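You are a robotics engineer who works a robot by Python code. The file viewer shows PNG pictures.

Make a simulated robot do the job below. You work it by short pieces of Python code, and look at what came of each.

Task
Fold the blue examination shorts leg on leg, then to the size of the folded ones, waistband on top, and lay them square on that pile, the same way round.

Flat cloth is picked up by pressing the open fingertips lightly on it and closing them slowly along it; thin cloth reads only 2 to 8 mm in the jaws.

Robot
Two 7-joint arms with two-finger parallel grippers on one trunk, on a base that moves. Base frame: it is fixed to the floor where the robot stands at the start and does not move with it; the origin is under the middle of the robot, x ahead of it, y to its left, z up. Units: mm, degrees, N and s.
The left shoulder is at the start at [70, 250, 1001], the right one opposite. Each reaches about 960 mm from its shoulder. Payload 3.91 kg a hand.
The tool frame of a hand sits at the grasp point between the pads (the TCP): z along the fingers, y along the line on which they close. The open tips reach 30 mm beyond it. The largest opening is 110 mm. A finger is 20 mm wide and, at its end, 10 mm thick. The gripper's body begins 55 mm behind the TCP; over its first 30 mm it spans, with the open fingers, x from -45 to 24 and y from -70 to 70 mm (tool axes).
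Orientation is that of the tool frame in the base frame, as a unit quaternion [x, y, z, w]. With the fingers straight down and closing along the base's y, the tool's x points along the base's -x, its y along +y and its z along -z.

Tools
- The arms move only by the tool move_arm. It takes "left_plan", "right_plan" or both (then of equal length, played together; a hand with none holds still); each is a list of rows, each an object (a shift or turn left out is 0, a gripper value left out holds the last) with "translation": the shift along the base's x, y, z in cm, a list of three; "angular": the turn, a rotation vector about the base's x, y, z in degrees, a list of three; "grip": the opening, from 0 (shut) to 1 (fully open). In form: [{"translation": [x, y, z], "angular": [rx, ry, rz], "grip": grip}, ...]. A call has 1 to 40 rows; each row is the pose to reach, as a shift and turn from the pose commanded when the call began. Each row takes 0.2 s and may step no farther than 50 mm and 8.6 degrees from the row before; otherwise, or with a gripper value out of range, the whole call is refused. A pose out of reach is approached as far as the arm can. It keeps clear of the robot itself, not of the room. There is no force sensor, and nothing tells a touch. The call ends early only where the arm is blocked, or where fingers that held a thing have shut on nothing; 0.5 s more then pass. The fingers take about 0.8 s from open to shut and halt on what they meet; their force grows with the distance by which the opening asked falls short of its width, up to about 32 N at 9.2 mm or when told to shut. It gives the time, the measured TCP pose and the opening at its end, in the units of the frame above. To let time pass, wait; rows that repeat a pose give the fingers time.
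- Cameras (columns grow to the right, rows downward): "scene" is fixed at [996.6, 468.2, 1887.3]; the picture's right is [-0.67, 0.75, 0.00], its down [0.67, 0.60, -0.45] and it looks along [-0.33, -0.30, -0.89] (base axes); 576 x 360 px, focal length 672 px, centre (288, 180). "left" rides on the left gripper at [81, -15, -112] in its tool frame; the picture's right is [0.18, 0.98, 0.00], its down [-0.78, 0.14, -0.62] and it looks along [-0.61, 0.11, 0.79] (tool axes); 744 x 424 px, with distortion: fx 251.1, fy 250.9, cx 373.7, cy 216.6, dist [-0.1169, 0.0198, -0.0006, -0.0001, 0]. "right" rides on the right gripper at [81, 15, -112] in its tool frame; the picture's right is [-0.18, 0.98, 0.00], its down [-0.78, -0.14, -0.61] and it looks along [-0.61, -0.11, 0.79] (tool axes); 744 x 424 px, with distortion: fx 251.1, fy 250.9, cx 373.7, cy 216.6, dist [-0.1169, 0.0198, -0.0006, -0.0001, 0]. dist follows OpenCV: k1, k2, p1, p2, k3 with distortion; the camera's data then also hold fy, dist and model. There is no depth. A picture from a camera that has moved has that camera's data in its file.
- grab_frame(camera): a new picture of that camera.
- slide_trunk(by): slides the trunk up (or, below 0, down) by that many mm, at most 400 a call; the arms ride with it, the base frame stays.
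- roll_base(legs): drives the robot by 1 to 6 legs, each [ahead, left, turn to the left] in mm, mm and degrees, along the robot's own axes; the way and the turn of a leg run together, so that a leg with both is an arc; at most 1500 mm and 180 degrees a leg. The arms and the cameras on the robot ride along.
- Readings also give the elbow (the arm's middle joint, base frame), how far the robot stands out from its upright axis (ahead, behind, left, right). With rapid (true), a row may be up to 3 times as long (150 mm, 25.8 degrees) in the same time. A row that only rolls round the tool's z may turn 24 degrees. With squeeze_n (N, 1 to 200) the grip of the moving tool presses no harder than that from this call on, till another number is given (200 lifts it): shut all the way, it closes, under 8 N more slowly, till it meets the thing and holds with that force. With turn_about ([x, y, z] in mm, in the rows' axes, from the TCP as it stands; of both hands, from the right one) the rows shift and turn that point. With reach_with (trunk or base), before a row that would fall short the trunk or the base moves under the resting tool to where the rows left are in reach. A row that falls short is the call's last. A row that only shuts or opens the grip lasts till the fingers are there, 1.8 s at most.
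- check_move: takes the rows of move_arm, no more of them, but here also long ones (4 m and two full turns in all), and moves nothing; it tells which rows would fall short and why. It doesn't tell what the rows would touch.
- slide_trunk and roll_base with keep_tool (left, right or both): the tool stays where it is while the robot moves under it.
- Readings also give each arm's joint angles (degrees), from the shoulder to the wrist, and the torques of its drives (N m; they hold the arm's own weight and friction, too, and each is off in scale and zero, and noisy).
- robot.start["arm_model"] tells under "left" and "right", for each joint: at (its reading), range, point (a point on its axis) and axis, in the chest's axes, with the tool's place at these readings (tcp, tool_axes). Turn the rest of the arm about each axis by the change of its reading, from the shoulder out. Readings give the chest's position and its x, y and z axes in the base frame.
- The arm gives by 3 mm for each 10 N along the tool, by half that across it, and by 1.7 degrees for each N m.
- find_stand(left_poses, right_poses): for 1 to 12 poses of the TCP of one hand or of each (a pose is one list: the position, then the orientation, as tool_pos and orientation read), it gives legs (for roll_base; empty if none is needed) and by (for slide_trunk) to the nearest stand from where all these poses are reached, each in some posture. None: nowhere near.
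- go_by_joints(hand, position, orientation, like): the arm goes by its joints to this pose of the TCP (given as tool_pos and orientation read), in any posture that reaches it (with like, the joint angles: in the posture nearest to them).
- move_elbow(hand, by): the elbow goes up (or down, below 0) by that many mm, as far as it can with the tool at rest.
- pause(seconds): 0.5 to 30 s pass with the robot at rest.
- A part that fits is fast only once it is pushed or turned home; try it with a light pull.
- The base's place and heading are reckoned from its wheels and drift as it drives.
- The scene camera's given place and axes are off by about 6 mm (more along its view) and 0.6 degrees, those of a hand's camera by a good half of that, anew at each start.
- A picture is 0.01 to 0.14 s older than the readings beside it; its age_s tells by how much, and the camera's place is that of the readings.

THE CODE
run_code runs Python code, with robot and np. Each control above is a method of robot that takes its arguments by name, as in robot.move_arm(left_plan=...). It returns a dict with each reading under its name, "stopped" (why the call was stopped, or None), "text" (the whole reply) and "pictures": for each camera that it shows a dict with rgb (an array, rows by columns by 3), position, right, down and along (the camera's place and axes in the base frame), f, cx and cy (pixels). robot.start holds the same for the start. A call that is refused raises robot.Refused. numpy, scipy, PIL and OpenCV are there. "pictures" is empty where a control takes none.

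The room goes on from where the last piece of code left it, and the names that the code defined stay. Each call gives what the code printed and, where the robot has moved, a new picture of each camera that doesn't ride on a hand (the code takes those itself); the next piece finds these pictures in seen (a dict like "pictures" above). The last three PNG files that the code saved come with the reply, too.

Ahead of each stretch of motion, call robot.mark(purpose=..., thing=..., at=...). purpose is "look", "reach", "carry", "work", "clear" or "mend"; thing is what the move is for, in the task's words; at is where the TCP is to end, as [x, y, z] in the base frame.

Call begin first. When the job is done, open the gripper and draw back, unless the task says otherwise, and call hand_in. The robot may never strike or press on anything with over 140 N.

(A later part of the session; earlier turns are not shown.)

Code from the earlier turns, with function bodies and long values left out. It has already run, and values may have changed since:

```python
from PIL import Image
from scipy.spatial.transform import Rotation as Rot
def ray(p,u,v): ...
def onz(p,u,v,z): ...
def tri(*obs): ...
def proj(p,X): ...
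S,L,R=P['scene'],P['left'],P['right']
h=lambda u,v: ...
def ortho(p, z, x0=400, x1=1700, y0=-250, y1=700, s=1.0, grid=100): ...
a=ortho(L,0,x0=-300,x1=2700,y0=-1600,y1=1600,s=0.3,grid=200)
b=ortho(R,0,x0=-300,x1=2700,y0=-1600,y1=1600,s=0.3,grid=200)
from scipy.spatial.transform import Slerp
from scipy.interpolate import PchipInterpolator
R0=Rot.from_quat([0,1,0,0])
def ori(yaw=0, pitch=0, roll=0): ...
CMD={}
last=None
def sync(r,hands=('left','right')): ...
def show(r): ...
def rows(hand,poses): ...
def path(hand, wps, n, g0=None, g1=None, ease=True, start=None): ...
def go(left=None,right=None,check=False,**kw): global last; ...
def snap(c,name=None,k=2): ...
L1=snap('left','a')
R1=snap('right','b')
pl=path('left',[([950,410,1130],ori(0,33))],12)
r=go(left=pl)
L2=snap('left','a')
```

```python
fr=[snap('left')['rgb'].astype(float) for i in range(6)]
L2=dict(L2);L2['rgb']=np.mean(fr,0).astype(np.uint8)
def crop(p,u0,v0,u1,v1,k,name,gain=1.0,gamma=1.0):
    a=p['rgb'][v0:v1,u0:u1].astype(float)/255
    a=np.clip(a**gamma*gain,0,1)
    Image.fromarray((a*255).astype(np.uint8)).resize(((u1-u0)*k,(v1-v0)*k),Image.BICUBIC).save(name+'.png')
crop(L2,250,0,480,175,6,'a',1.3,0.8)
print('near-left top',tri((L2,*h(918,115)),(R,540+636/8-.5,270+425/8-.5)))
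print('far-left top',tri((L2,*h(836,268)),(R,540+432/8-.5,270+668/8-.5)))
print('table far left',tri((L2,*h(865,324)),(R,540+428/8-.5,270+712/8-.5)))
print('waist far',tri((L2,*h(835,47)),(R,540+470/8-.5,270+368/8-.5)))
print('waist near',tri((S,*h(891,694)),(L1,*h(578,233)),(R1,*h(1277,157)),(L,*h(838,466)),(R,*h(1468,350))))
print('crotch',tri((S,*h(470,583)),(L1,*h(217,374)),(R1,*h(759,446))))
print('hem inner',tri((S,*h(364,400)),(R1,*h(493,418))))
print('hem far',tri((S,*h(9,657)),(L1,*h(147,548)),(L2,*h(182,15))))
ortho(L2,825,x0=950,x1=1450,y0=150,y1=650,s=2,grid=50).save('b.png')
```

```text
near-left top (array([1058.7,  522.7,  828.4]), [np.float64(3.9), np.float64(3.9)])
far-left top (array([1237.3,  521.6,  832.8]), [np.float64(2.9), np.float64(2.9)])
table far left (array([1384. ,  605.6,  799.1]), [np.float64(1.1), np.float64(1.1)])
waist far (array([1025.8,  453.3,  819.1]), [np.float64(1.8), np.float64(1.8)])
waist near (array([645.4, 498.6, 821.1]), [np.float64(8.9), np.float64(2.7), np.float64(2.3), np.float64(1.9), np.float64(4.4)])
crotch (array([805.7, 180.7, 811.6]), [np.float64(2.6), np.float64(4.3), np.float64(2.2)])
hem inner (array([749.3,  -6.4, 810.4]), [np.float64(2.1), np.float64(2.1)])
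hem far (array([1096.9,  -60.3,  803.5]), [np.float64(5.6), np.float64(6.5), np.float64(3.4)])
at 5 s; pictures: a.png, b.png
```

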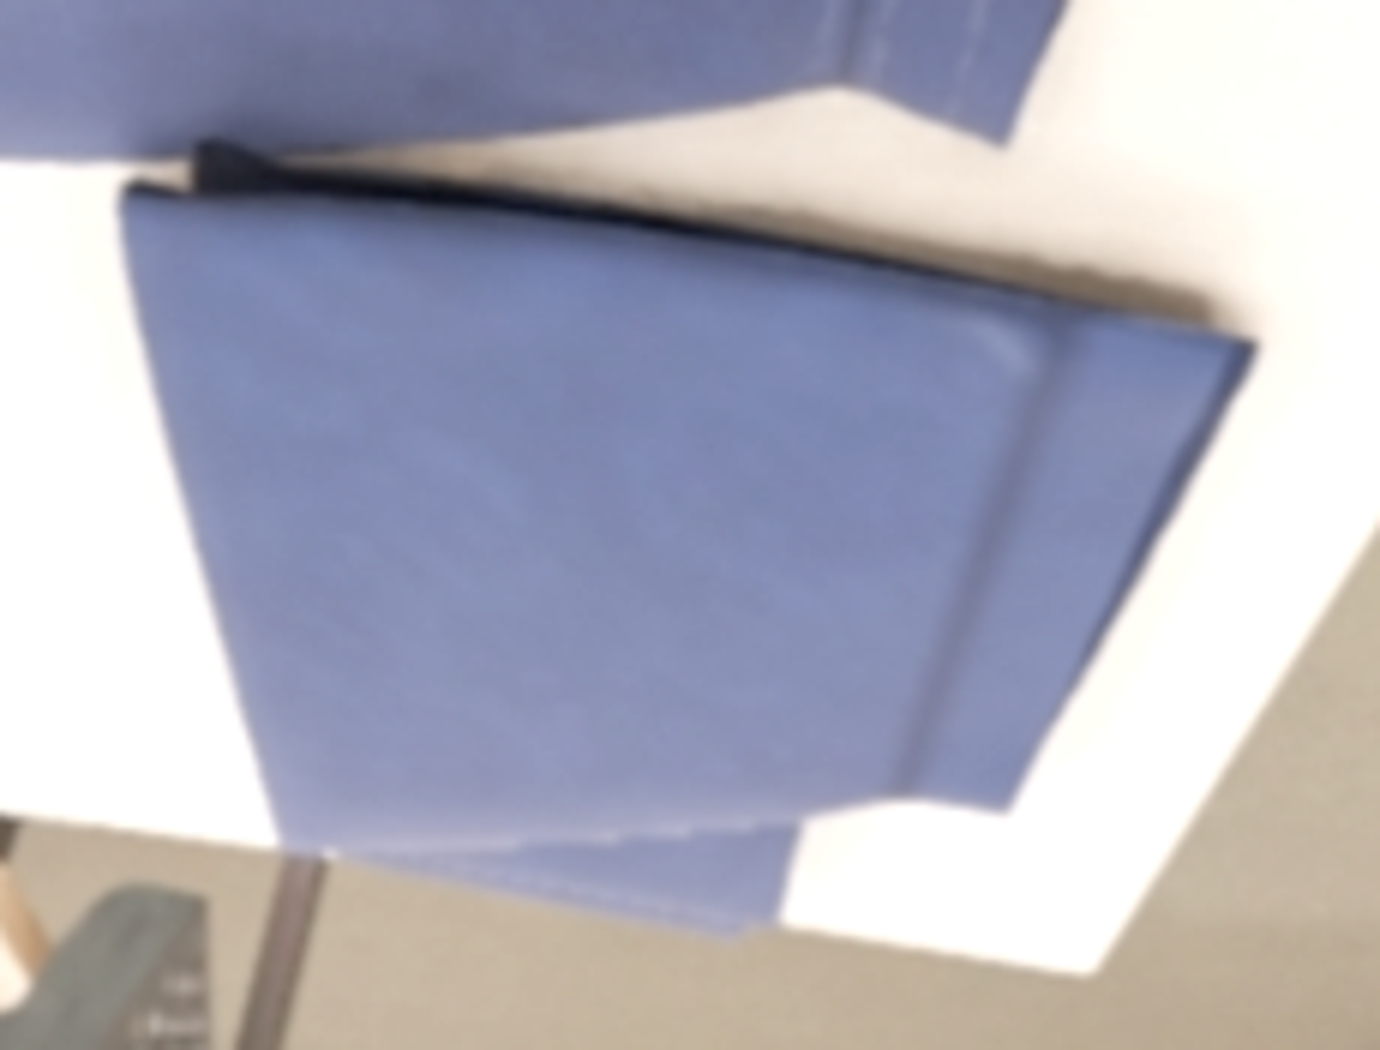

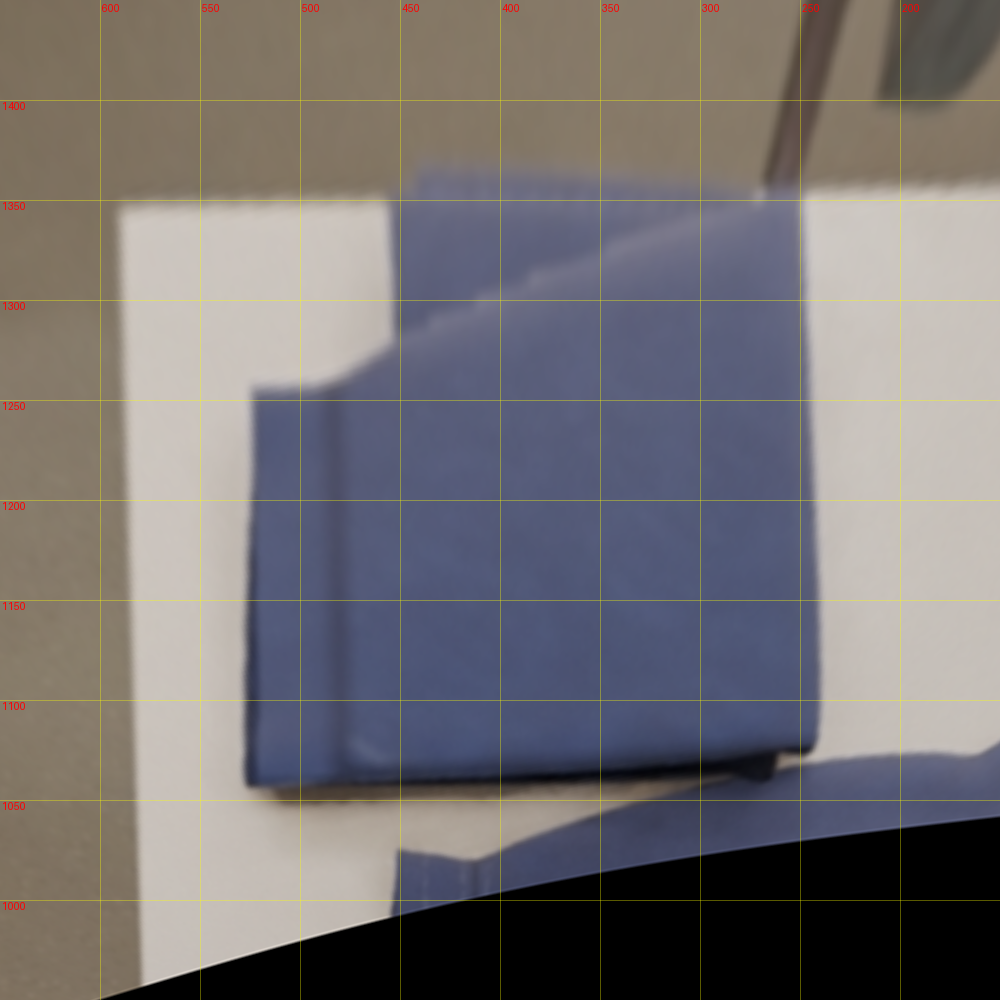

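```python
ang=7.3
e=np.array([np.cos(np.radians(ang)),-np.sin(np.radians(ang)),0]);a=np.array([np.sin(np.radians(ang)),np.cos(np.radians(ang)),0]);Z=np.array([0,0,1.])
def oe(hand,lean=0,yaw=None):
    # closing along e; lean>0: fingers point toward +e
    base=ori((-90-ang if hand=='left' else 90-ang) if yaw is None else yaw)
    return Rot.from_rotvec(-a*np.radians(lean))*base
print(oe('left',20).apply([0,0,1]),oe('right',20).apply([0,0,1]))
gl=np.array([660,470,832.]);gr=np.array([486,62,832.])
sync(last)
pl=path('left',[(gl+[0,0,70],oe('left'))],16);pr=path('right',[(gr+[0,0,70],oe('right',-2))],16)
go(left=pl+[(gl,oe('left'))],right=pr+[(gr,oe('right',-2))],check=True)
C0=np.array([806,180,0.])
def mir(p): return p-2*((p-C0)@e)*e
print(mir(gl+27*e),mir(gr+27*e))
go(left=pl+[(gl,oe('left')),(np.array([836,450,1000.]),oe('left')),(mir(gl+27*e)+[0,0,15],oe('left'))],right=pr+[(gr,oe('right',-2)),(np.array([790,25,1110.]),oe('right')),(mir(gr+27*e)+[0,0,15],oe('right',15))],check=True)
# chest front in the scene picture
Sn=seen['scene']
for uv in [(372,38),(415,105),(487,137),(410,145),(460,192)]:
    print(uv,[onz(Sn,*uv,z).round() for z in (300,850,900,1000)])
```

```text
[ 0.33924788 -0.04345866 -0.93969262] [ 0.33924788 -0.04345866 -0.93969262]
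every row is in reach
[993.60450283 427.26427757 832.        ] [1059.14160033  -11.42113232  832.        ]
right hand would fall short: row 19 (row 19: joint 4 at its end (1 is at the shoulder); short by 20.0 mm and 1.0 degrees; no clear posture reaches the last pose from here; it does with the base 100.0 mm ahead and 0.0 to the left; it does with the tool turned by [-4.0, -30.0, 0.0] degrees about the base axes; with reach_with the robot looks for a place from which the rows are in reach)
(372, 38) [array([-108., -188.,  300.]), array([275.,  39., 850.]), array([309.,  60., 900.]), array([ 379.,  101., 1000.])]
(415, 105) [array([ -5.,  48., 300.]), array([342., 193., 850.]), array([373., 207., 900.]), array([ 436.,  233., 1000.])]
(487, 137) [array([-54., 257., 300.]), array([310., 330., 850.]), array([343., 337., 900.]), array([ 410.,  350., 1000.])]
(410, 145) [array([107., 115., 300.]), array([415., 238., 850.]), array([443., 249., 900.]), array([ 499.,  271., 1000.])]
(460, 192) [array([132., 298., 300.]), array([432., 357., 850.]), array([459., 363., 900.]), array([ 513.,  373., 1000.])]
at 5 s; pictures: scene
```

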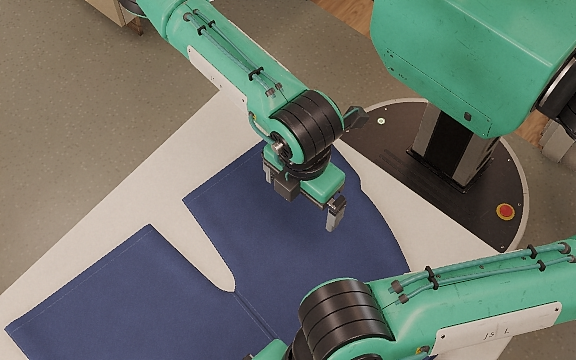

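```python
robot.mark(purpose='reach',thing='near leg of the blue examination shorts',at=[486,62,832])
pl=path('left',[(gl+[0,0,55],oe('left'))],18,1,0.52);pr=path('right',[(gr+[0,0,55],oe('right',-2))],18,1,0.52)
r=go(left=pl,right=pr)
L3=snap('left','a');R3=snap('right','b')
T0=r
print(r['left_joint torques'],r['right_joint torques'])
```

```text
left [659.4, 469.9, 887.2] [0.751, 0.66, -0.002, 0.0] open 56.9 q [122.6, 53.2, -117.5, 117.0, 106.7, -81.1, -39.7] elb [444.1, 769.9, 1129.1]
right [484.3, 61.8, 888.6] [-0.659, 0.752, 0.011, -0.011] open 56.9 q [95.6, 44.1, -78.2, 142.1, 106.5, -95.9, 17.0] elb [528.0, -304.1, 1034.1]
base [157.3, 207.3, 0.1] chest [160.5, 209.4, 1000.2] stopped None t 10.1
[17.16, -5.8, 9.56, -2.82, -0.01, -0.01, 0.08] [16.47, -0.27, 6.25, -2.52, -0.23, 0.16, 0.44]
at 10 s; pictures: scene, a.png, b.png
```

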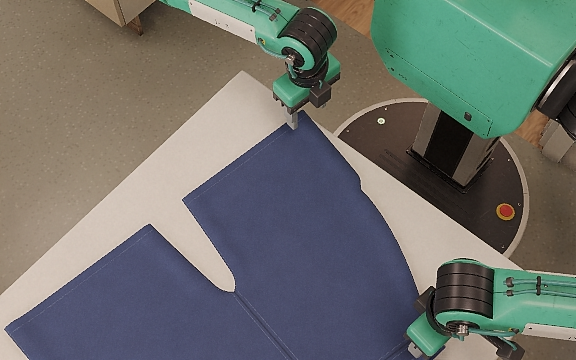

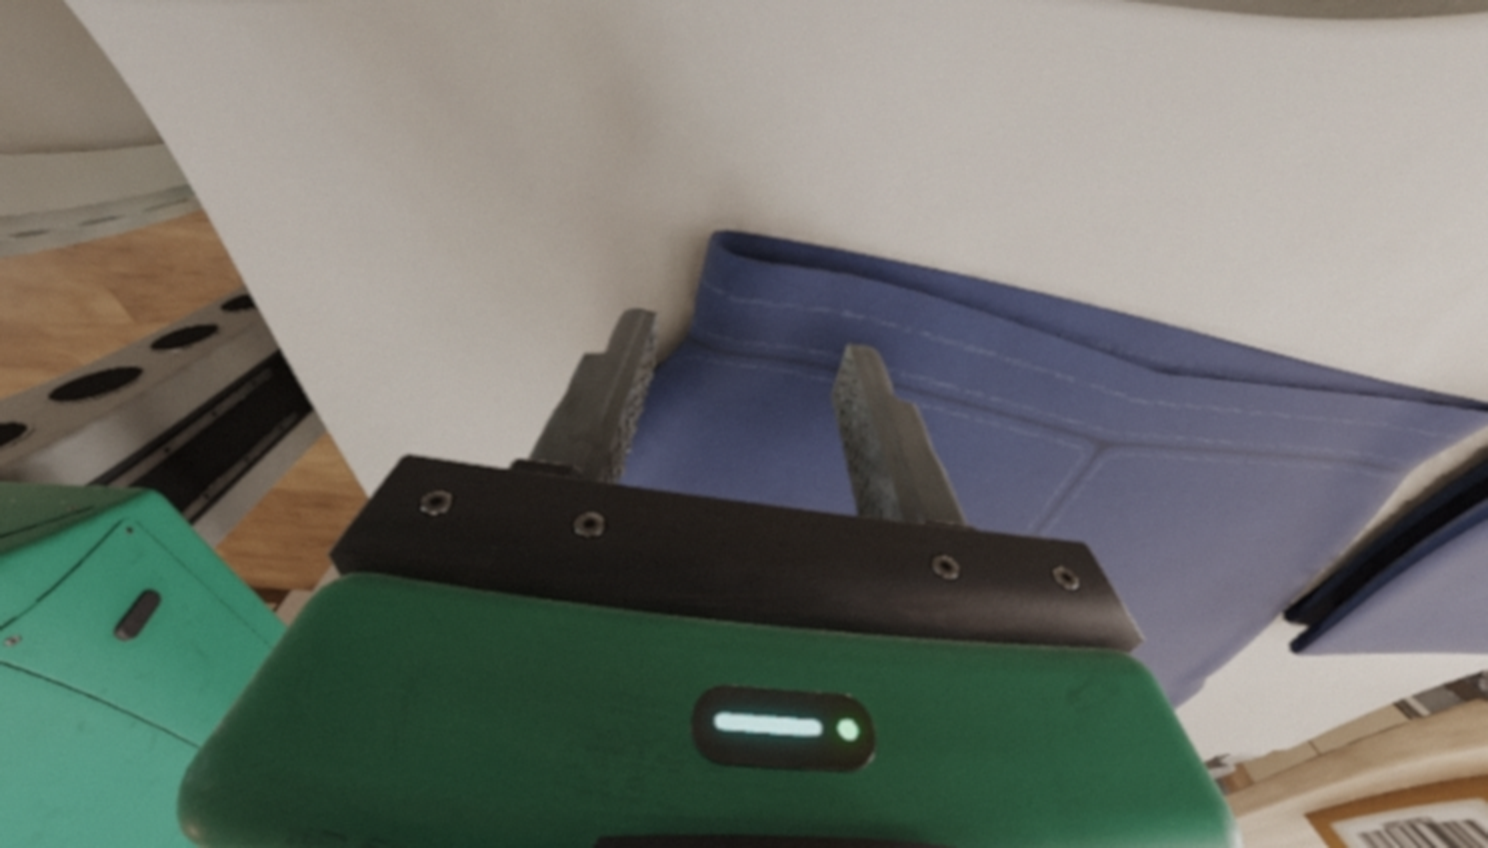

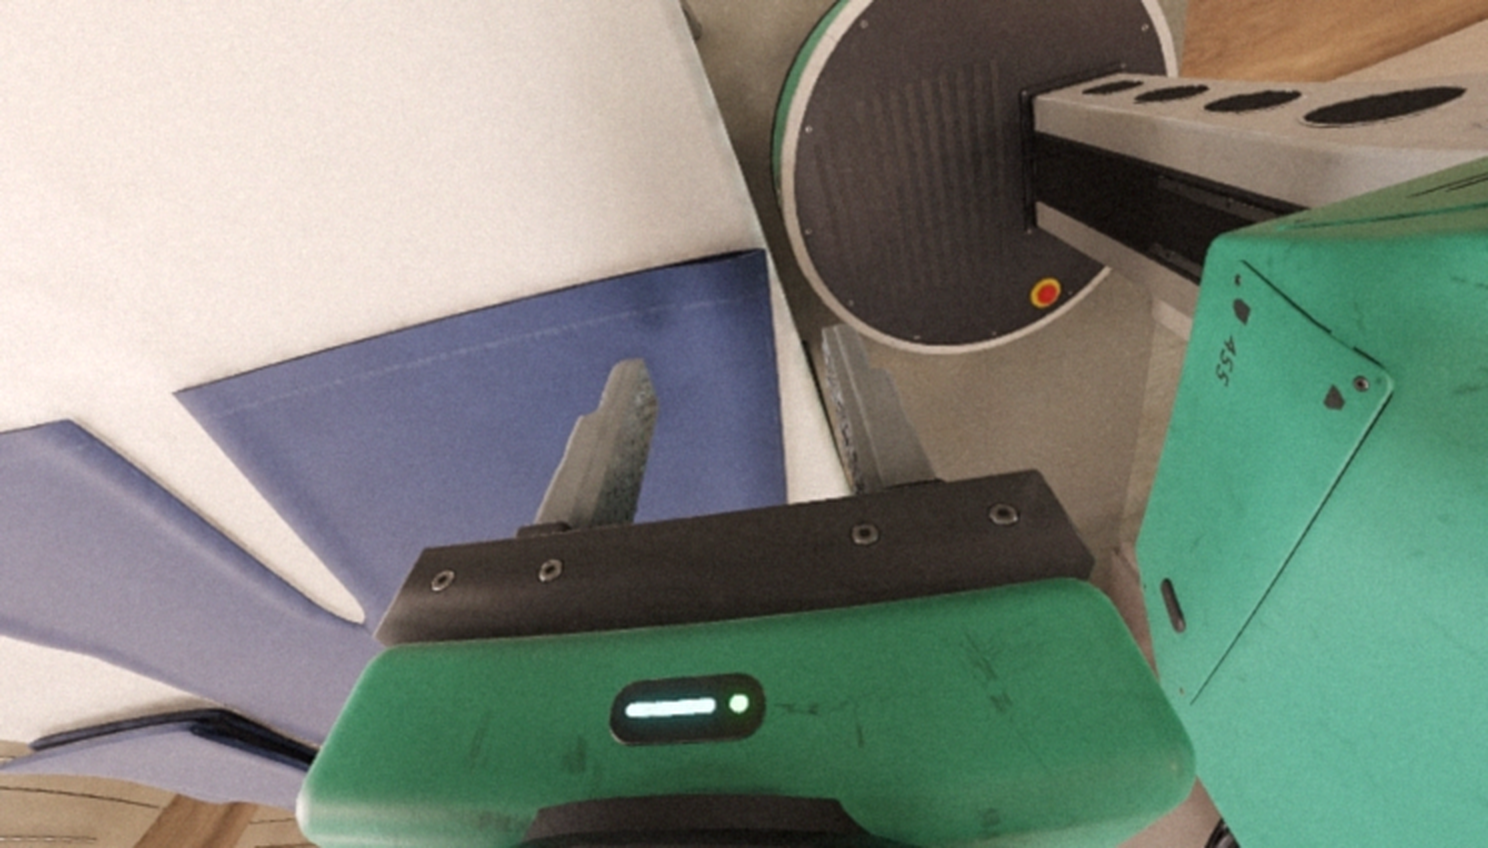

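```python
print('hem corner',tri((R3,*h(765,250)),(R,*h(815,157))),onz(R3,*h(765,250),806))
print('hem inner',tri((R3,*h(174,393)),(R1,*h(493,418))),onz(R3,*h(174,393),804))
print('far hem inner',onz(R3,*h(70,420),804))
print('crotch',tri((R3,*h(364,622)),(R1,*h(759,446))))
print('band seam centre',tri((L3,*h(1100,445)),(R1,*h(1063,432))),onz(L3,*h(1100,445),807))
print('waist corner',tri((L3,*h(712,233)),(L1,*h(570,229))),onz(L3,*h(712,233),818))
print('chest corner',tri((R3,*h(1213,240)),(Sn,372,38)),tri((L3,*h(152,491)),(Sn,487,137)), tri((L3,*h(152,491)),(R3,*h(1137,555))))
print('slot',tri((L3,*h(138,614)),(R3,*h(1173,604)),(Sn,468,116)))
print('pile near right top',tri((L3,*h(1294,650)),(L2,250+122/6-.5,205/6-.5),(R3,*h(192,730))))
print('pile near right low',tri((L3,*h(1286,616)),(L2,250+200/6-.5,147/6-.5)))
def tips(r,hand):
    p=np.array(r[hand+'_tool_pos']);q=Rot.from_quat(r[hand+'_orientation']);o=r[hand+'_opening']/2
    return np.array([p+q.apply([x,s*o,30]) for s in(-1,1) for x in (-10,10)])
print(proj(L3,tips(T0,'left'))*2,proj(R3,tips(T0,'right'))*2)
ortho(L3,812,x0=580,x1=880,y0=360,y1=560,s=3,grid=20).save('a.png');ortho(R3,806,x0=420,x1=620,y0=-20,y1=180,s=4,grid=20).save('b.png')
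```

```text
hem corner (array([463.9,  35.3, 827.3]), [np.float64(4.9), np.float64(4.9)]) [468.81181737  44.54843948 806.        ]
hem inner (array([738.7,   4.5, 827.2]), [np.float64(0.4), np.float64(0.4)]) [774.7376391    7.52937068 804.        ]
far hem inner [851.83965257  -1.04299964 804.        ]
crotch (array([797.3, 184. , 823.4]), [np.float64(0.6), np.float64(0.6)])
band seam centre (array([833.4, 413.3, 816.4]), [np.float64(3.2), np.float64(3.2)]) [847.3247014  404.48200682 807.        ]
waist corner (array([644.2, 494. , 810.2]), [np.float64(4.3), np.float64(4.3)]) [644.78611772 500.62596701 818.        ]
chest corner (array([316.6,  58.5, 874.4]), [np.float64(21.0), np.float64(21.0)]) (array([274.4, 326.6, 801.1]), [np.float64(4.5), np.float64(4.5)]) (array([272.1, 329.6, 801.3]), [np.float64(1.2), np.float64(1.2)])
slot (array([298.5, 284.6, 863.1]), [np.float64(6.4), np.float64(1.2), np.float64(6.8)])
pile near right top (array([1066.7,  253.8,  849.3]), [np.float64(4.0), np.float64(3.7), np.float64(1.4)])
pile near right low (array([1058.7,  271.5,  833.6]), [np.float64(4.3), np.float64(4.3)])
[[658.10396717 378.21347791]
 [662.95375036 323.81680192]
 [824.21989133 403.24577363]
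 [840.81683374 352.70450762]] [[670.34536308 401.80792742]
 [653.77984271 351.20371512]
 [836.35494102 376.63034614]
 [831.54830372 322.21658477]]
at 10 s; pictures: a.png, b.png
```

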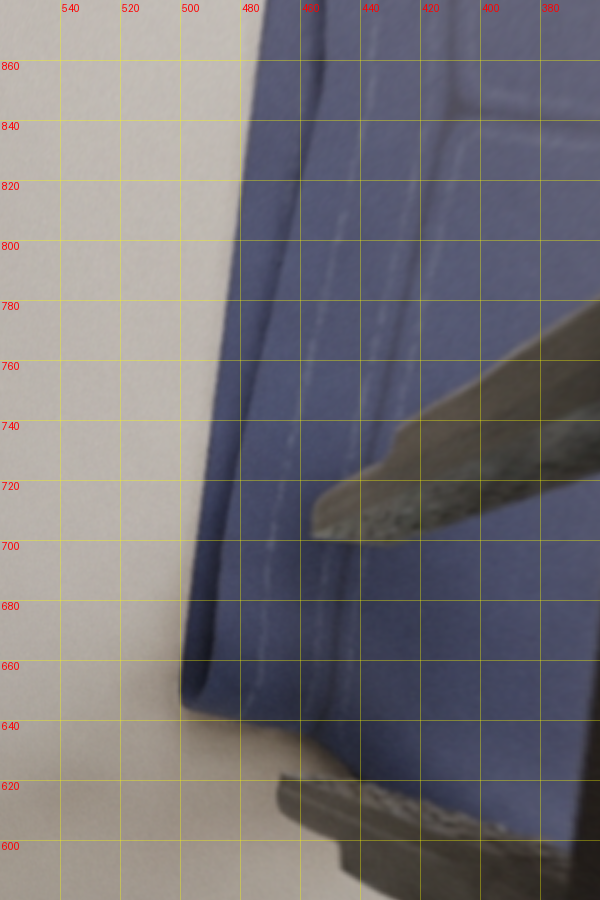

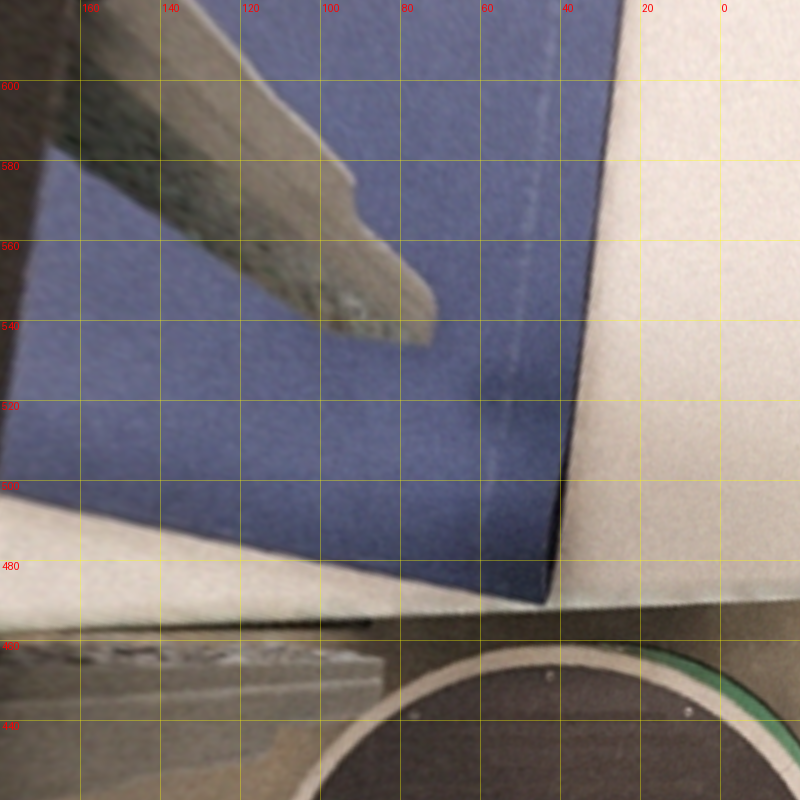

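```python
from scipy.optimize import least_squares
pics={'S':(S,'scene',0),'L':(L,'left',0),'R':(R,'right',0),'L1':(L1,'left',1),'R1':(R1,'right',1),'L2':(L2,'left',1),'L3':(L3,'left',1),'R3':(R3,'right',1)}
obs={'tNR':{'S':(485,140),'R':(548,226)},'tNL':{'S':(1094,573),'L':(1022,236)},'tFL':{'L2':(865,324),'R':(1187,717)},
'hem':{'S':(607,220),'L':(167,129),'R':(815,157),'R3':(765,250)},
'hemin':{'S':(364,400),'L':(281,459),'R1':(493,418),'R3':(174,393)},
'fhemin':{'S':(301,448),'R3':(70,420)},
'crotch':{'S':(470,583),'L1':(217,374),'R1':(759,446),'R3':(364,622)},
'bandc':{'L3':(1100,445),'R1':(1063,432),'R':(1234,524)},
'bandn':{'S':(856,652),'L':(793,451),'R':(1408,341),'L1':(511,205),'R1':(1207,146),'L3':(690,338)},
'waistn':{'S':(891,694),'L1':(578,233),'R1':(1277,157),'L':(838,466),'R':(1468,350)},
'hemfar':{'S':(9,657),'L1':(147,548),'L2':(182,15)},
'notch':{'S':(722,378),'L':(472,254),'R':(1143,211)},
'waistf':{'L2':(835,47),'R':(1197,632)},
'pNL':{'L2':(918,115),'R':(1239,646)},'pFL':{'L2':(836,268),'R':(1188,707)},
'pNR':{'L3':(1294,650),'L2':(540,68),'R3':(192,730)},'pNRlow':{'L3':(1286,616),'L2':(566,49)}}
def adj(p,loc=np.zeros(6),wor=np.zeros(6),piv=None):
    q=dict(p);M=np.stack([p['right'],p['down'],p['along']],1)
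    pos=np.array(p['position'])+M@loc[:3];M=M@Rot.from_rotvec(np.radians(loc[3:])).as_matrix()
    W=Rot.from_rotvec(np.radians(wor[3:])).as_matrix();piv=pos if piv is None else piv
    q['position']=piv+W@(pos-piv)+wor[:3];M=W@M
    q['right'],q['down'],q['along']=M.T;return q
names=list(obs);pk=list(pics)
X0=np.array([tri(*[(pics[k][0],*h(*uv)) for k,uv in obs[n].items()])[0] for n in names])
def unpack(x):
    m={'scene':x[:6],'left':x[6:12],'right':x[12:18]};b=x[18:21];w=x[21:21+6*len(pk)].reshape(-1,6);X=x[21+6*len(pk):].reshape(-1,3)
    cams={}
    for i,k in enumerate(pk):
        p,c,st=pics[k];q=adj(p,m[c],w[i])
        if st==0: q=adj(q,np.zeros(6),np.array([b[0],b[1],0,0,0,b[2]]),np.zeros(3))
        cams[k]=q
    return m,b,w,X,cams
def res(x):
    m,b,w,X,cams=unpack(x);r_=[]
    for n,Xn in zip(names,X):
        for k,uv in obs[n].items(): r_+=list((proj(cams[k],Xn)[0]-h(*uv))/1.0)
    r_+=list(m['scene']/[4,4,9,.4,.4,.4])+list(m['left']/[2,2,3,.25,.25,.25])+list(m['right']/[2,2,3,.25,.25,.25])+list(b/[5,5,.4])+list((w/[2,2,2,.2,.2,.2]).ravel())
    zt=X[:3,2].mean();r_+=list((X[:3,2]-zt)/1)
    for n,dz in(('hem',6),('hemin',5),('fhemin',5),('crotch',5),('bandc',6),('hemfar',6)): r_.append((X[names.index(n),2]-zt-dz)/3)
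    return np.array(r_)
sol=least_squares(res,np.r_[np.zeros(21+6*len(pk)),X0.ravel()],loss='soft_l1')
m,b,w,X,cams=unpack(sol.x)
print(m,b,sol.cost);print(w.round(1))
for n,Xn in zip(names,X): print(n,Xn.round(1),{k:(proj(cams[k],Xn)[0]-h(*uv)).round(1).tolist() for k,uv in obs[n].items()})
```

```text
{'scene': array([ 1.23209592, -2.77061293, -1.68525348,  0.11697324,  0.24730399,
       -0.23550721]), 'left': array([-0.42093696,  1.40624292,  3.98855139, -0.24321544, -0.04632911,
       -0.30830684]), 'right': array([ 2.52939002, -0.71930001, -0.31218995, -0.24232168,  0.03416315,
        0.4043379 ])} [2.19950242 1.47291579 0.05409876] 19.163708335187813
[[-0.6 -0.1  0.3  0.   0.1  0. ]
 [ 0.4  0.1  0.5 -0.  -0.1  0. ]
 [ 0.5  0.2  0.1  0.  -0.1 -0.1]
 [ 0.4 -0.2  0.1  0.  -0.   0.2]
 [ 0.1  1.1 -0.1  0.1  0.   0. ]
 [ 0.2  0.4 -0.  -0.  -0.  -0. ]
 [-0.5 -0.6 -0.5 -0.   0.  -0.1]
 [-0.6 -0.9 -0.3  0.   0.  -0.1]]
tNR [ 472.8 -112.3  815.2] {'S': [-0.6, 1.0], 'R': [-0.1, -0.5]}
tNL [446.4 565.8 814.9] {'S': [0.2, -0.1], 'L': [-0.2, 0.1]}
tFL [1369.8  596.3  814.8] {'L2': [-0.7, 0.2], 'R': [0.8, -0.3]}
hem [464.8  39.2 823. ] {'S': [-0.6, 0.5], 'L': [0.0, -0.1], 'R': [0.2, -0.1], 'R3': [0.0, -0.1]}
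hemin [743.7   3.4 819.6] {'S': [0.5, -0.6], 'L': [0.2, 1.9], 'R1': [0.2, 0.1], 'R3': [0.0, -0.4]}
fhemin [813.5  -4.5 820. ] {'S': [-0.4, -0.3], 'R3': [0.2, 0.1]}
crotch [803.1 187.7 818.6] {'S': [-0.6, 0.6], 'L1': [-0.5, -0.8], 'R1': [0.2, -0.1], 'R3': [-0.0, 0.4]}
bandc [828.8 413.3 821.2] {'L3': [-0.2, -0.2], 'R1': [-0.3, 0.1], 'R': [0.3, 0.4]}
bandn [636.3 458.7 825.5] {'S': [0.4, -0.1], 'L': [-0.5, -0.7], 'R': [-0.1, 0.8], 'L1': [0.2, 0.2], 'R1': [0.2, -0.3], 'L3': [0.1, 0.0]}
waistn [645.8 499.6 829.4] {'S': [0.7, -0.0], 'L1': [-0.4, 0.0], 'R1': [-0.0, 0.2], 'L': [0.3, 1.2], 'R': [-0.3, -1.1]}
hemfar [1092.6  -44.3  818.4] {'S': [0.2, -0.7], 'L1': [1.1, 1.0], 'L2': [-0.3, 0.3]}
notch [517.9 223.5 822.2] {'S': [0.1, -0.1], 'L': [0.1, -0.5], 'R': [0.0, 0.6]}
waistf [1027.5  450.2  829.6] {'L2': [0.5, -0.2], 'R': [-0.8, 1.0]}
pNL [1057.2  520.4  837.1] {'L2': [-0.8, 0.3], 'R': [1.5, -1.8]}
pFL [1232.1  516.   845.6] {'L2': [0.5, -0.3], 'R': [-0.5, 0.7]}
pNR [1071.6  250.6  846.8] {'L3': [0.2, 0.0], 'L2': [0.2, -0.4], 'R3': [-0.3, -0.1]}
pNRlow [1068.4  264.8  827.6] {'L3': [-0.4, 0.3], 'L2': [0.4, 0.3]}
at 10 s; pictures: none, as the robot has not moved
```

```python
MM={k:v.copy() for k,v in m.items()}
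def cal(p,c): return adj(p,MM[c])
def snapc(c,name=None,k=2,n=1):
    p=dict(snap(c))
    if n>1: p['rgb']=np.mean([p['rgb']]+[snap(c)['rgb'] for i in range(n-1)],0).astype(np.uint8)
    if name:
        im=Image.fromarray(p['rgb']);im.resize((im.width*k,im.height*k),Image.LANCZOS).save(name+'.png')
    return cal(p,c)
Sc=cams['S']
def tq(n=8):
    rs=[robot.grab_frame(camera='scene') for i in range(n)]
    return rs
gl=np.array([659.5,472,847.]);gr=np.array([491,73,847.])
r=go(left=path('left',[(gl,oe('left'))],5,0.52,0.46),right=path('right',[(gr,oe('right',-2))],5,0.52,0.46))
print(r['left_joint torques'],r['right_joint torques'])
L4=snapc('left','a');R4=snapc('right','b')
```

```text
left [658.6, 471.4, 851.0] [0.751, 0.66, 0.002, 0.004] open 50.7 q [119.6, 53.4, -119.8, 118.0, 102.6, -77.1, -38.8] elb [450.2, 770.1, 1118.0]
right [489.2, 71.7, 852.9] [-0.659, 0.752, 0.007, -0.009] open 49.9 q [91.3, 42.3, -82.2, 142.0, 98.7, -94.4, 18.0] elb [538.0, -295.1, 1012.0]
base [157.3, 207.3, 0.1] chest [158.8, 208.9, 1001.2] stopped None t 11.6
[12.78, -5.67, 6.67, -0.81, 0.15, 0.06, 0.06] [12.25, -0.74, 3.07, -1.19, -0.11, 0.6, 0.23]
at 12 s; pictures: scene, a.png, b.png
```

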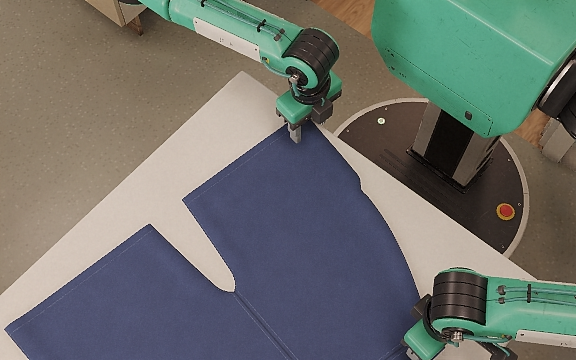

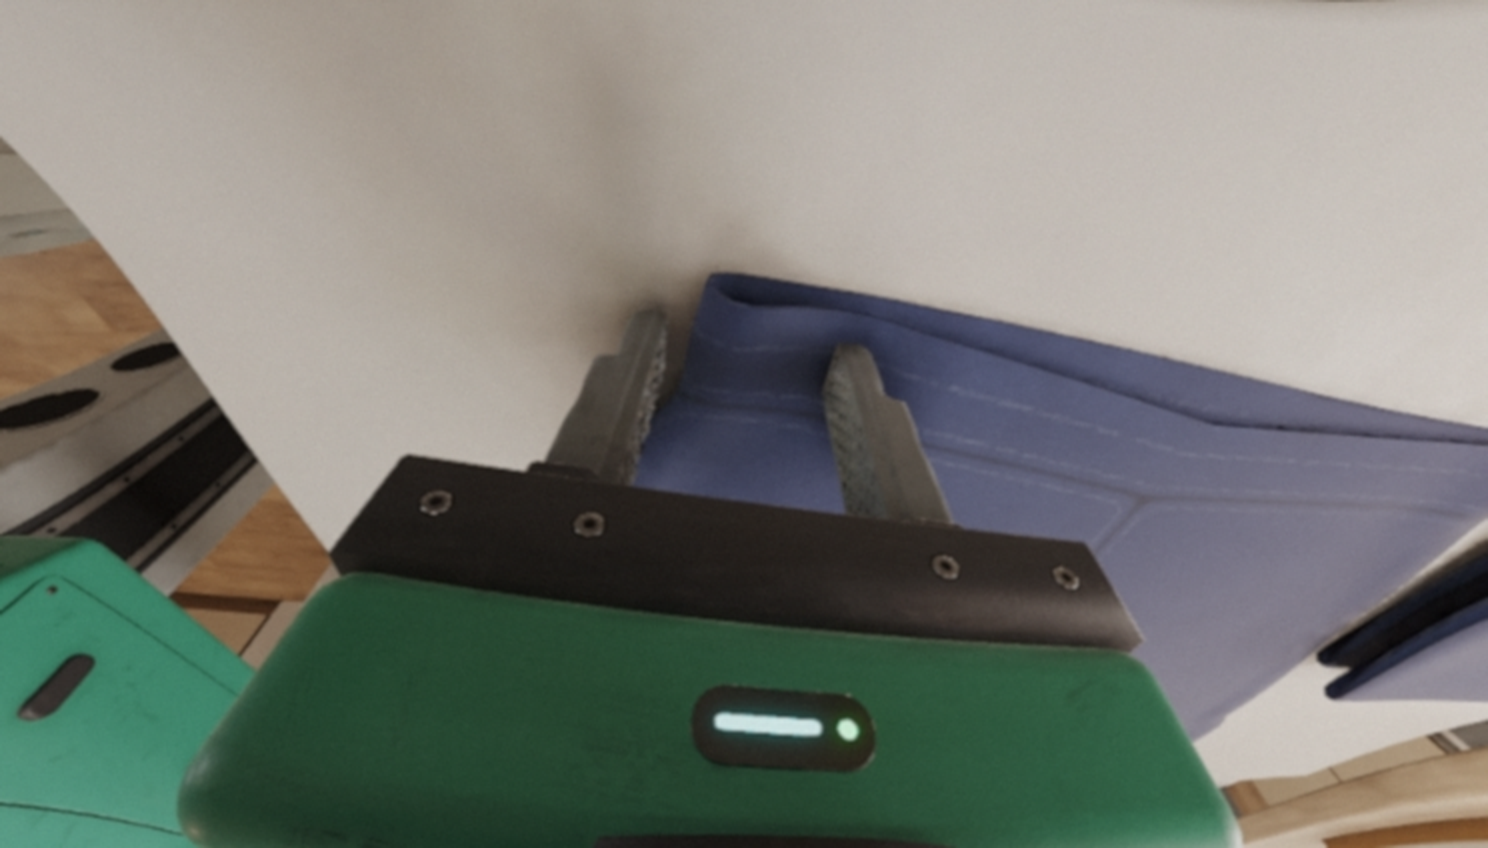

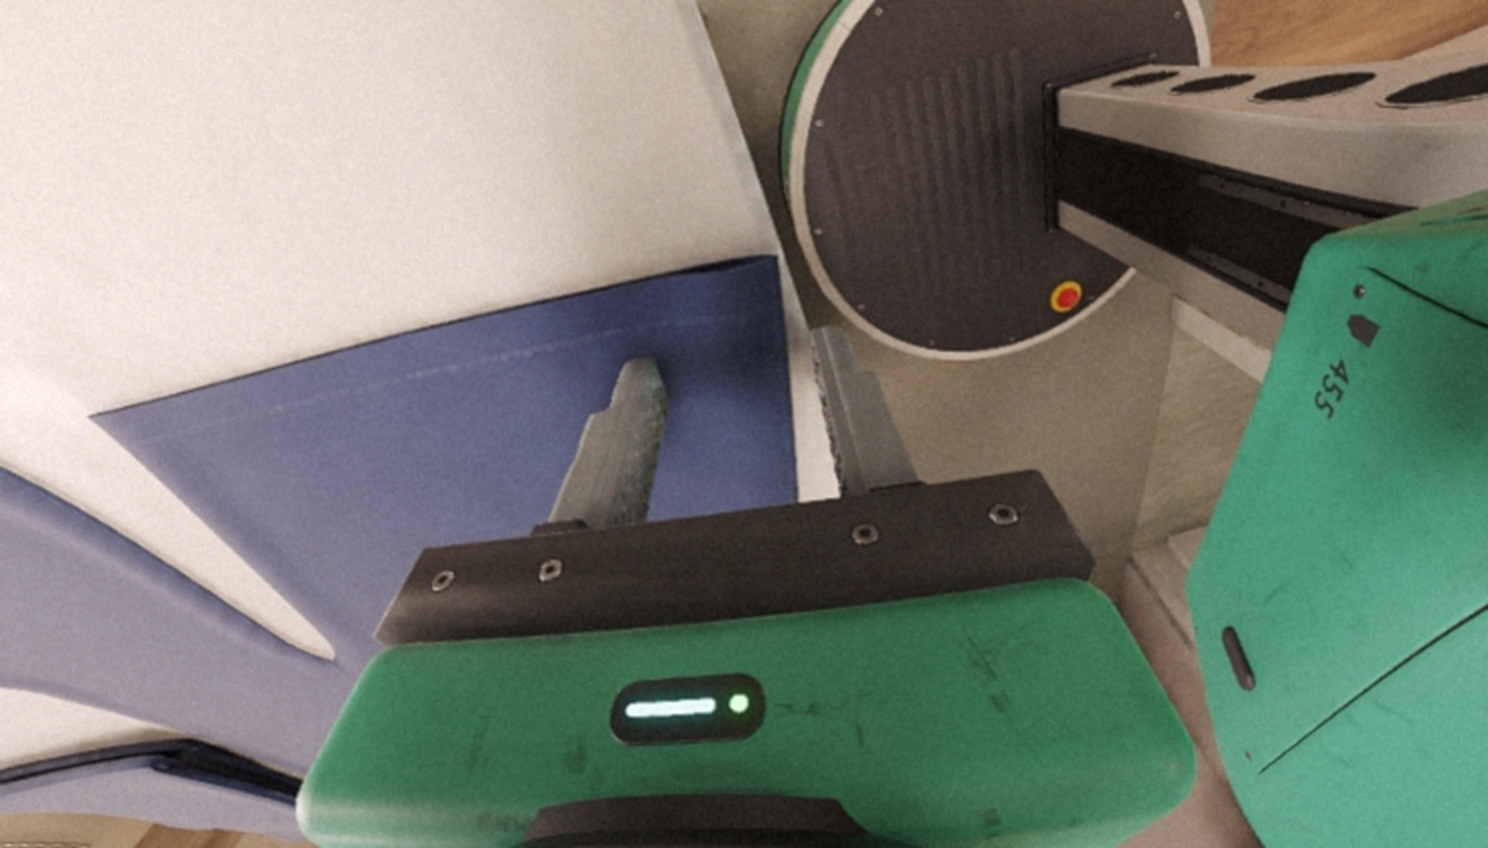

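```python
gs=[0.40,0.34,0.28,0.22,0.16,0.10,0,0]
gl2=gl+[0,0,1.5];gr2=gr+[0,0,1.5]
r=go(left=[(gl2,oe('left'),g) for g in gs],right=[(gr2,oe('right',-2),g) for g in gs])
print(r['left_joint torques'],r['right_joint torques'])
L5=snapc('left','a');R5=snapc('right','b')
```

```text
left [659.4, 471.2, 851.5] [0.752, 0.659, -0.001, 0.004] open 6.6 q [119.6, 53.5, -119.6, 118.0, 102.9, -77.2, -39.1] elb [449.1, 770.9, 1116.9]
right [490.1, 72.7, 853.2] [-0.66, 0.751, 0.011, -0.011] open 7.4 q [91.3, 42.3, -82.0, 141.7, 99.2, -94.3, 17.5] elb [538.0, -293.9, 1011.2]
base [157.4, 207.3, 0.1] chest [159.5, 209.3, 1001.0] stopped None t 18.2
[14.26, -5.08, 6.26, -1.84, -0.09, -0.36, -0.02] [12.98, 0.12, 2.95, -0.59, 0.18, -0.1, 0.37]
at 18 s; pictures: scene, a.png, b.png
```

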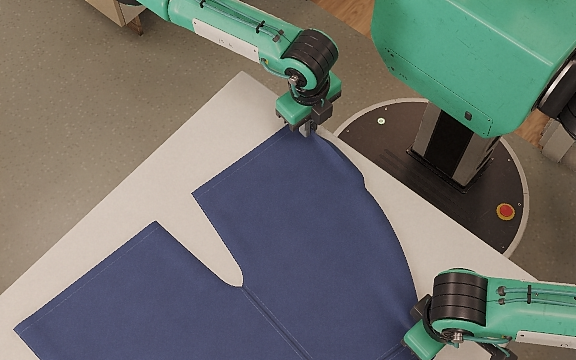

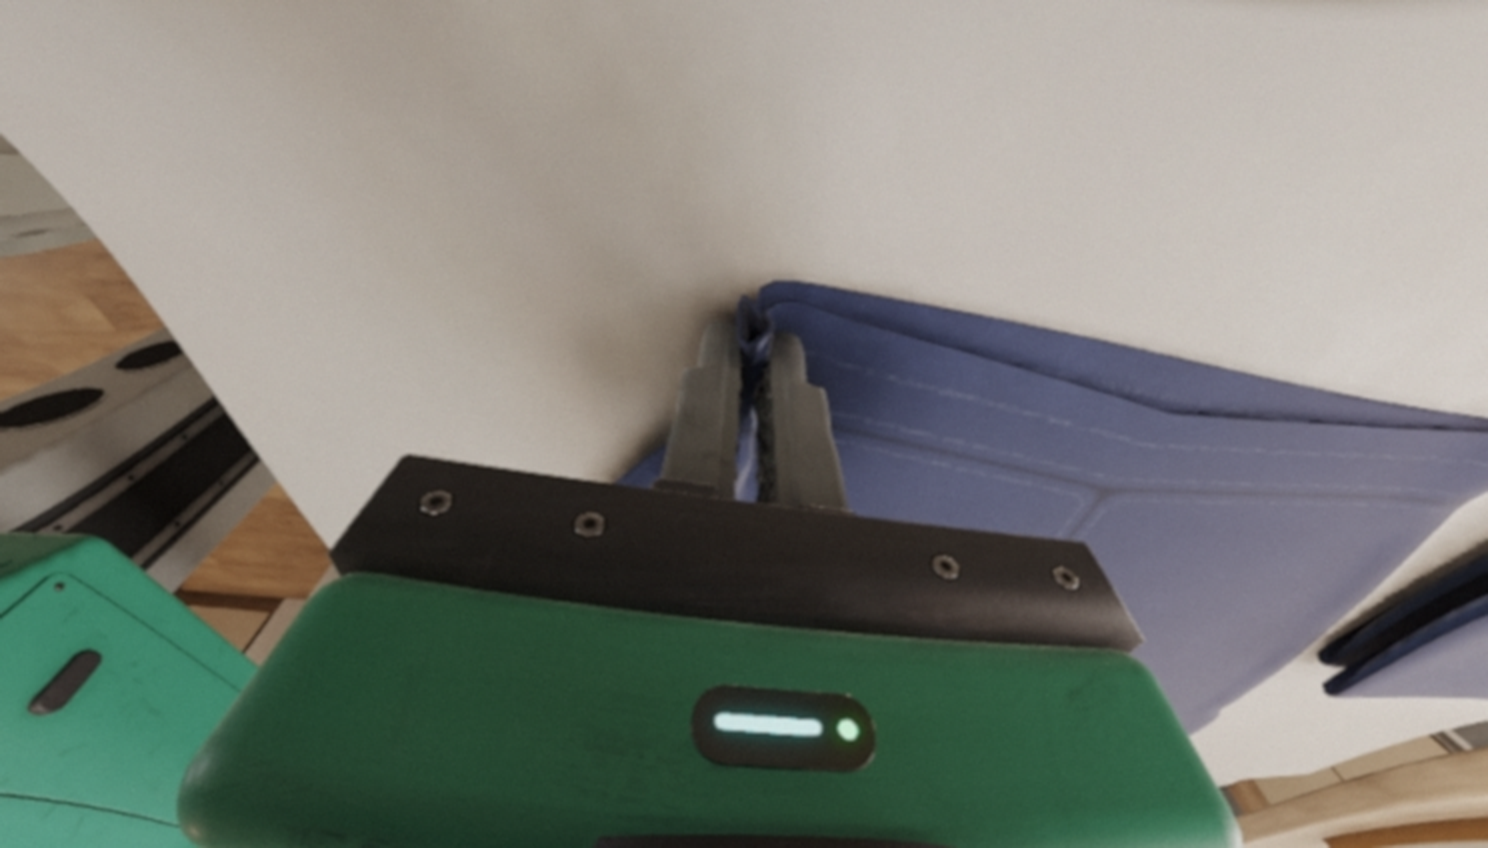

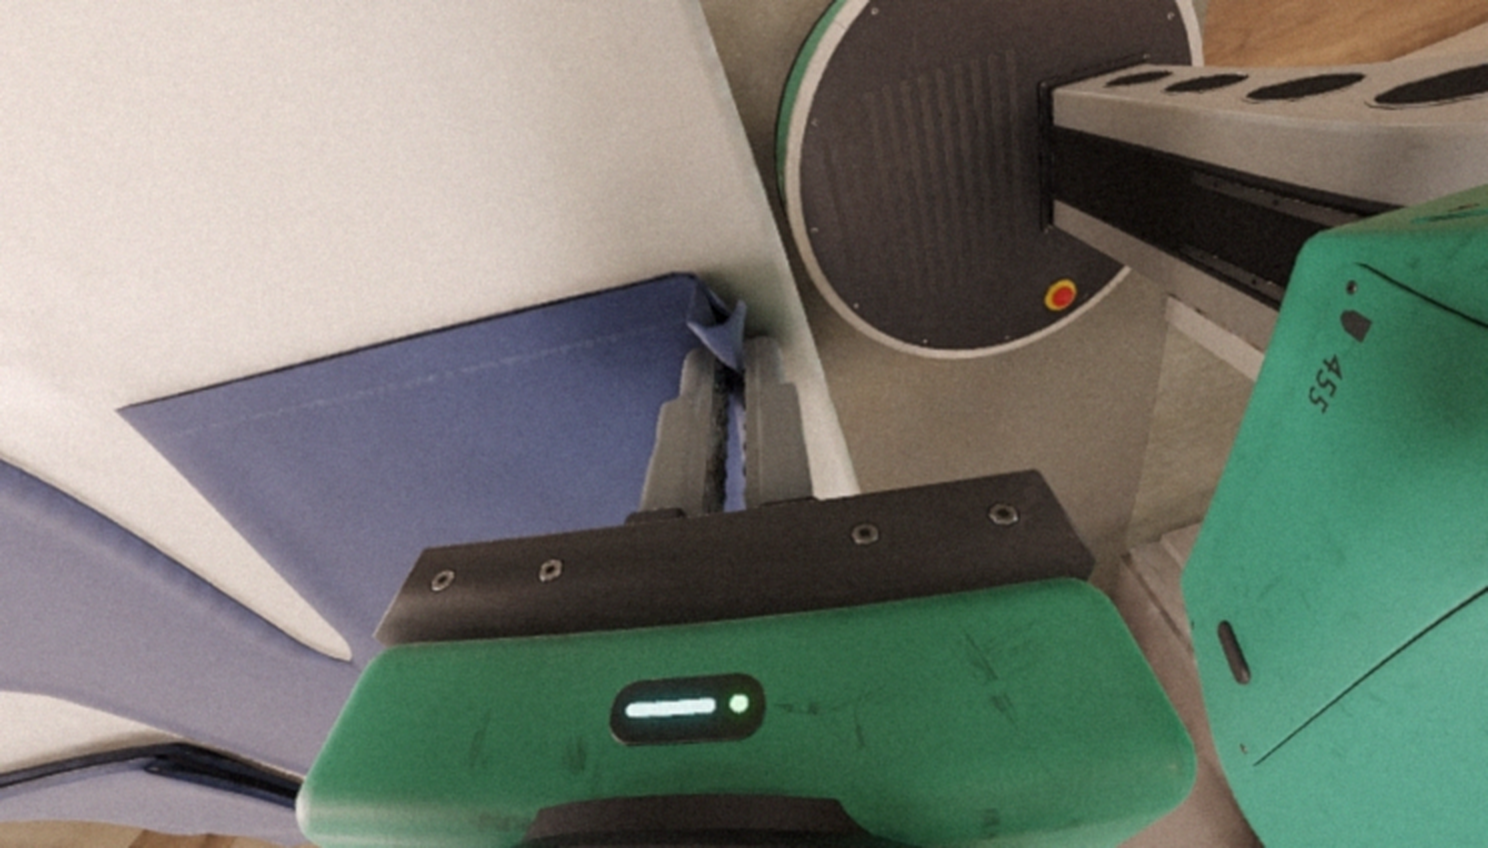

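```python
def scene(n=3):
    p=dict(Sc);p['rgb']=np.mean([snap('scene')['rgb'] for i in range(n)],0).astype(np.uint8);return p
S5=scene()
ortho(Sc,821,x0=440,x1=1140,y0=-140,y1=600,s=1.4,grid=50).save('a.png')
ortho(S5,821,x0=440,x1=1140,y0=-140,y1=600,s=1.4,grid=50).save('b.png')
print(onz(L4,*h(1140,500),822),onz(L5,*h(1102,492),822))
print(onz(R4,*h(335,658),820),onz(R5,*h(352,660),820))
print(onz(R4,*h(90,415),820),onz(R5,*h(117,410),820))
```

```text
[830.4278667  413.14048186 822.        ] [809.42780593 416.81461789 822.        ]
[799.68458004 186.75917909 820.        ] [785.41906033 191.2374406  820.        ]
[744.26027806   4.56759119 820.        ] [727.57857884   8.76184035 820.        ]
at 18 s; pictures: a.png, b.png
```

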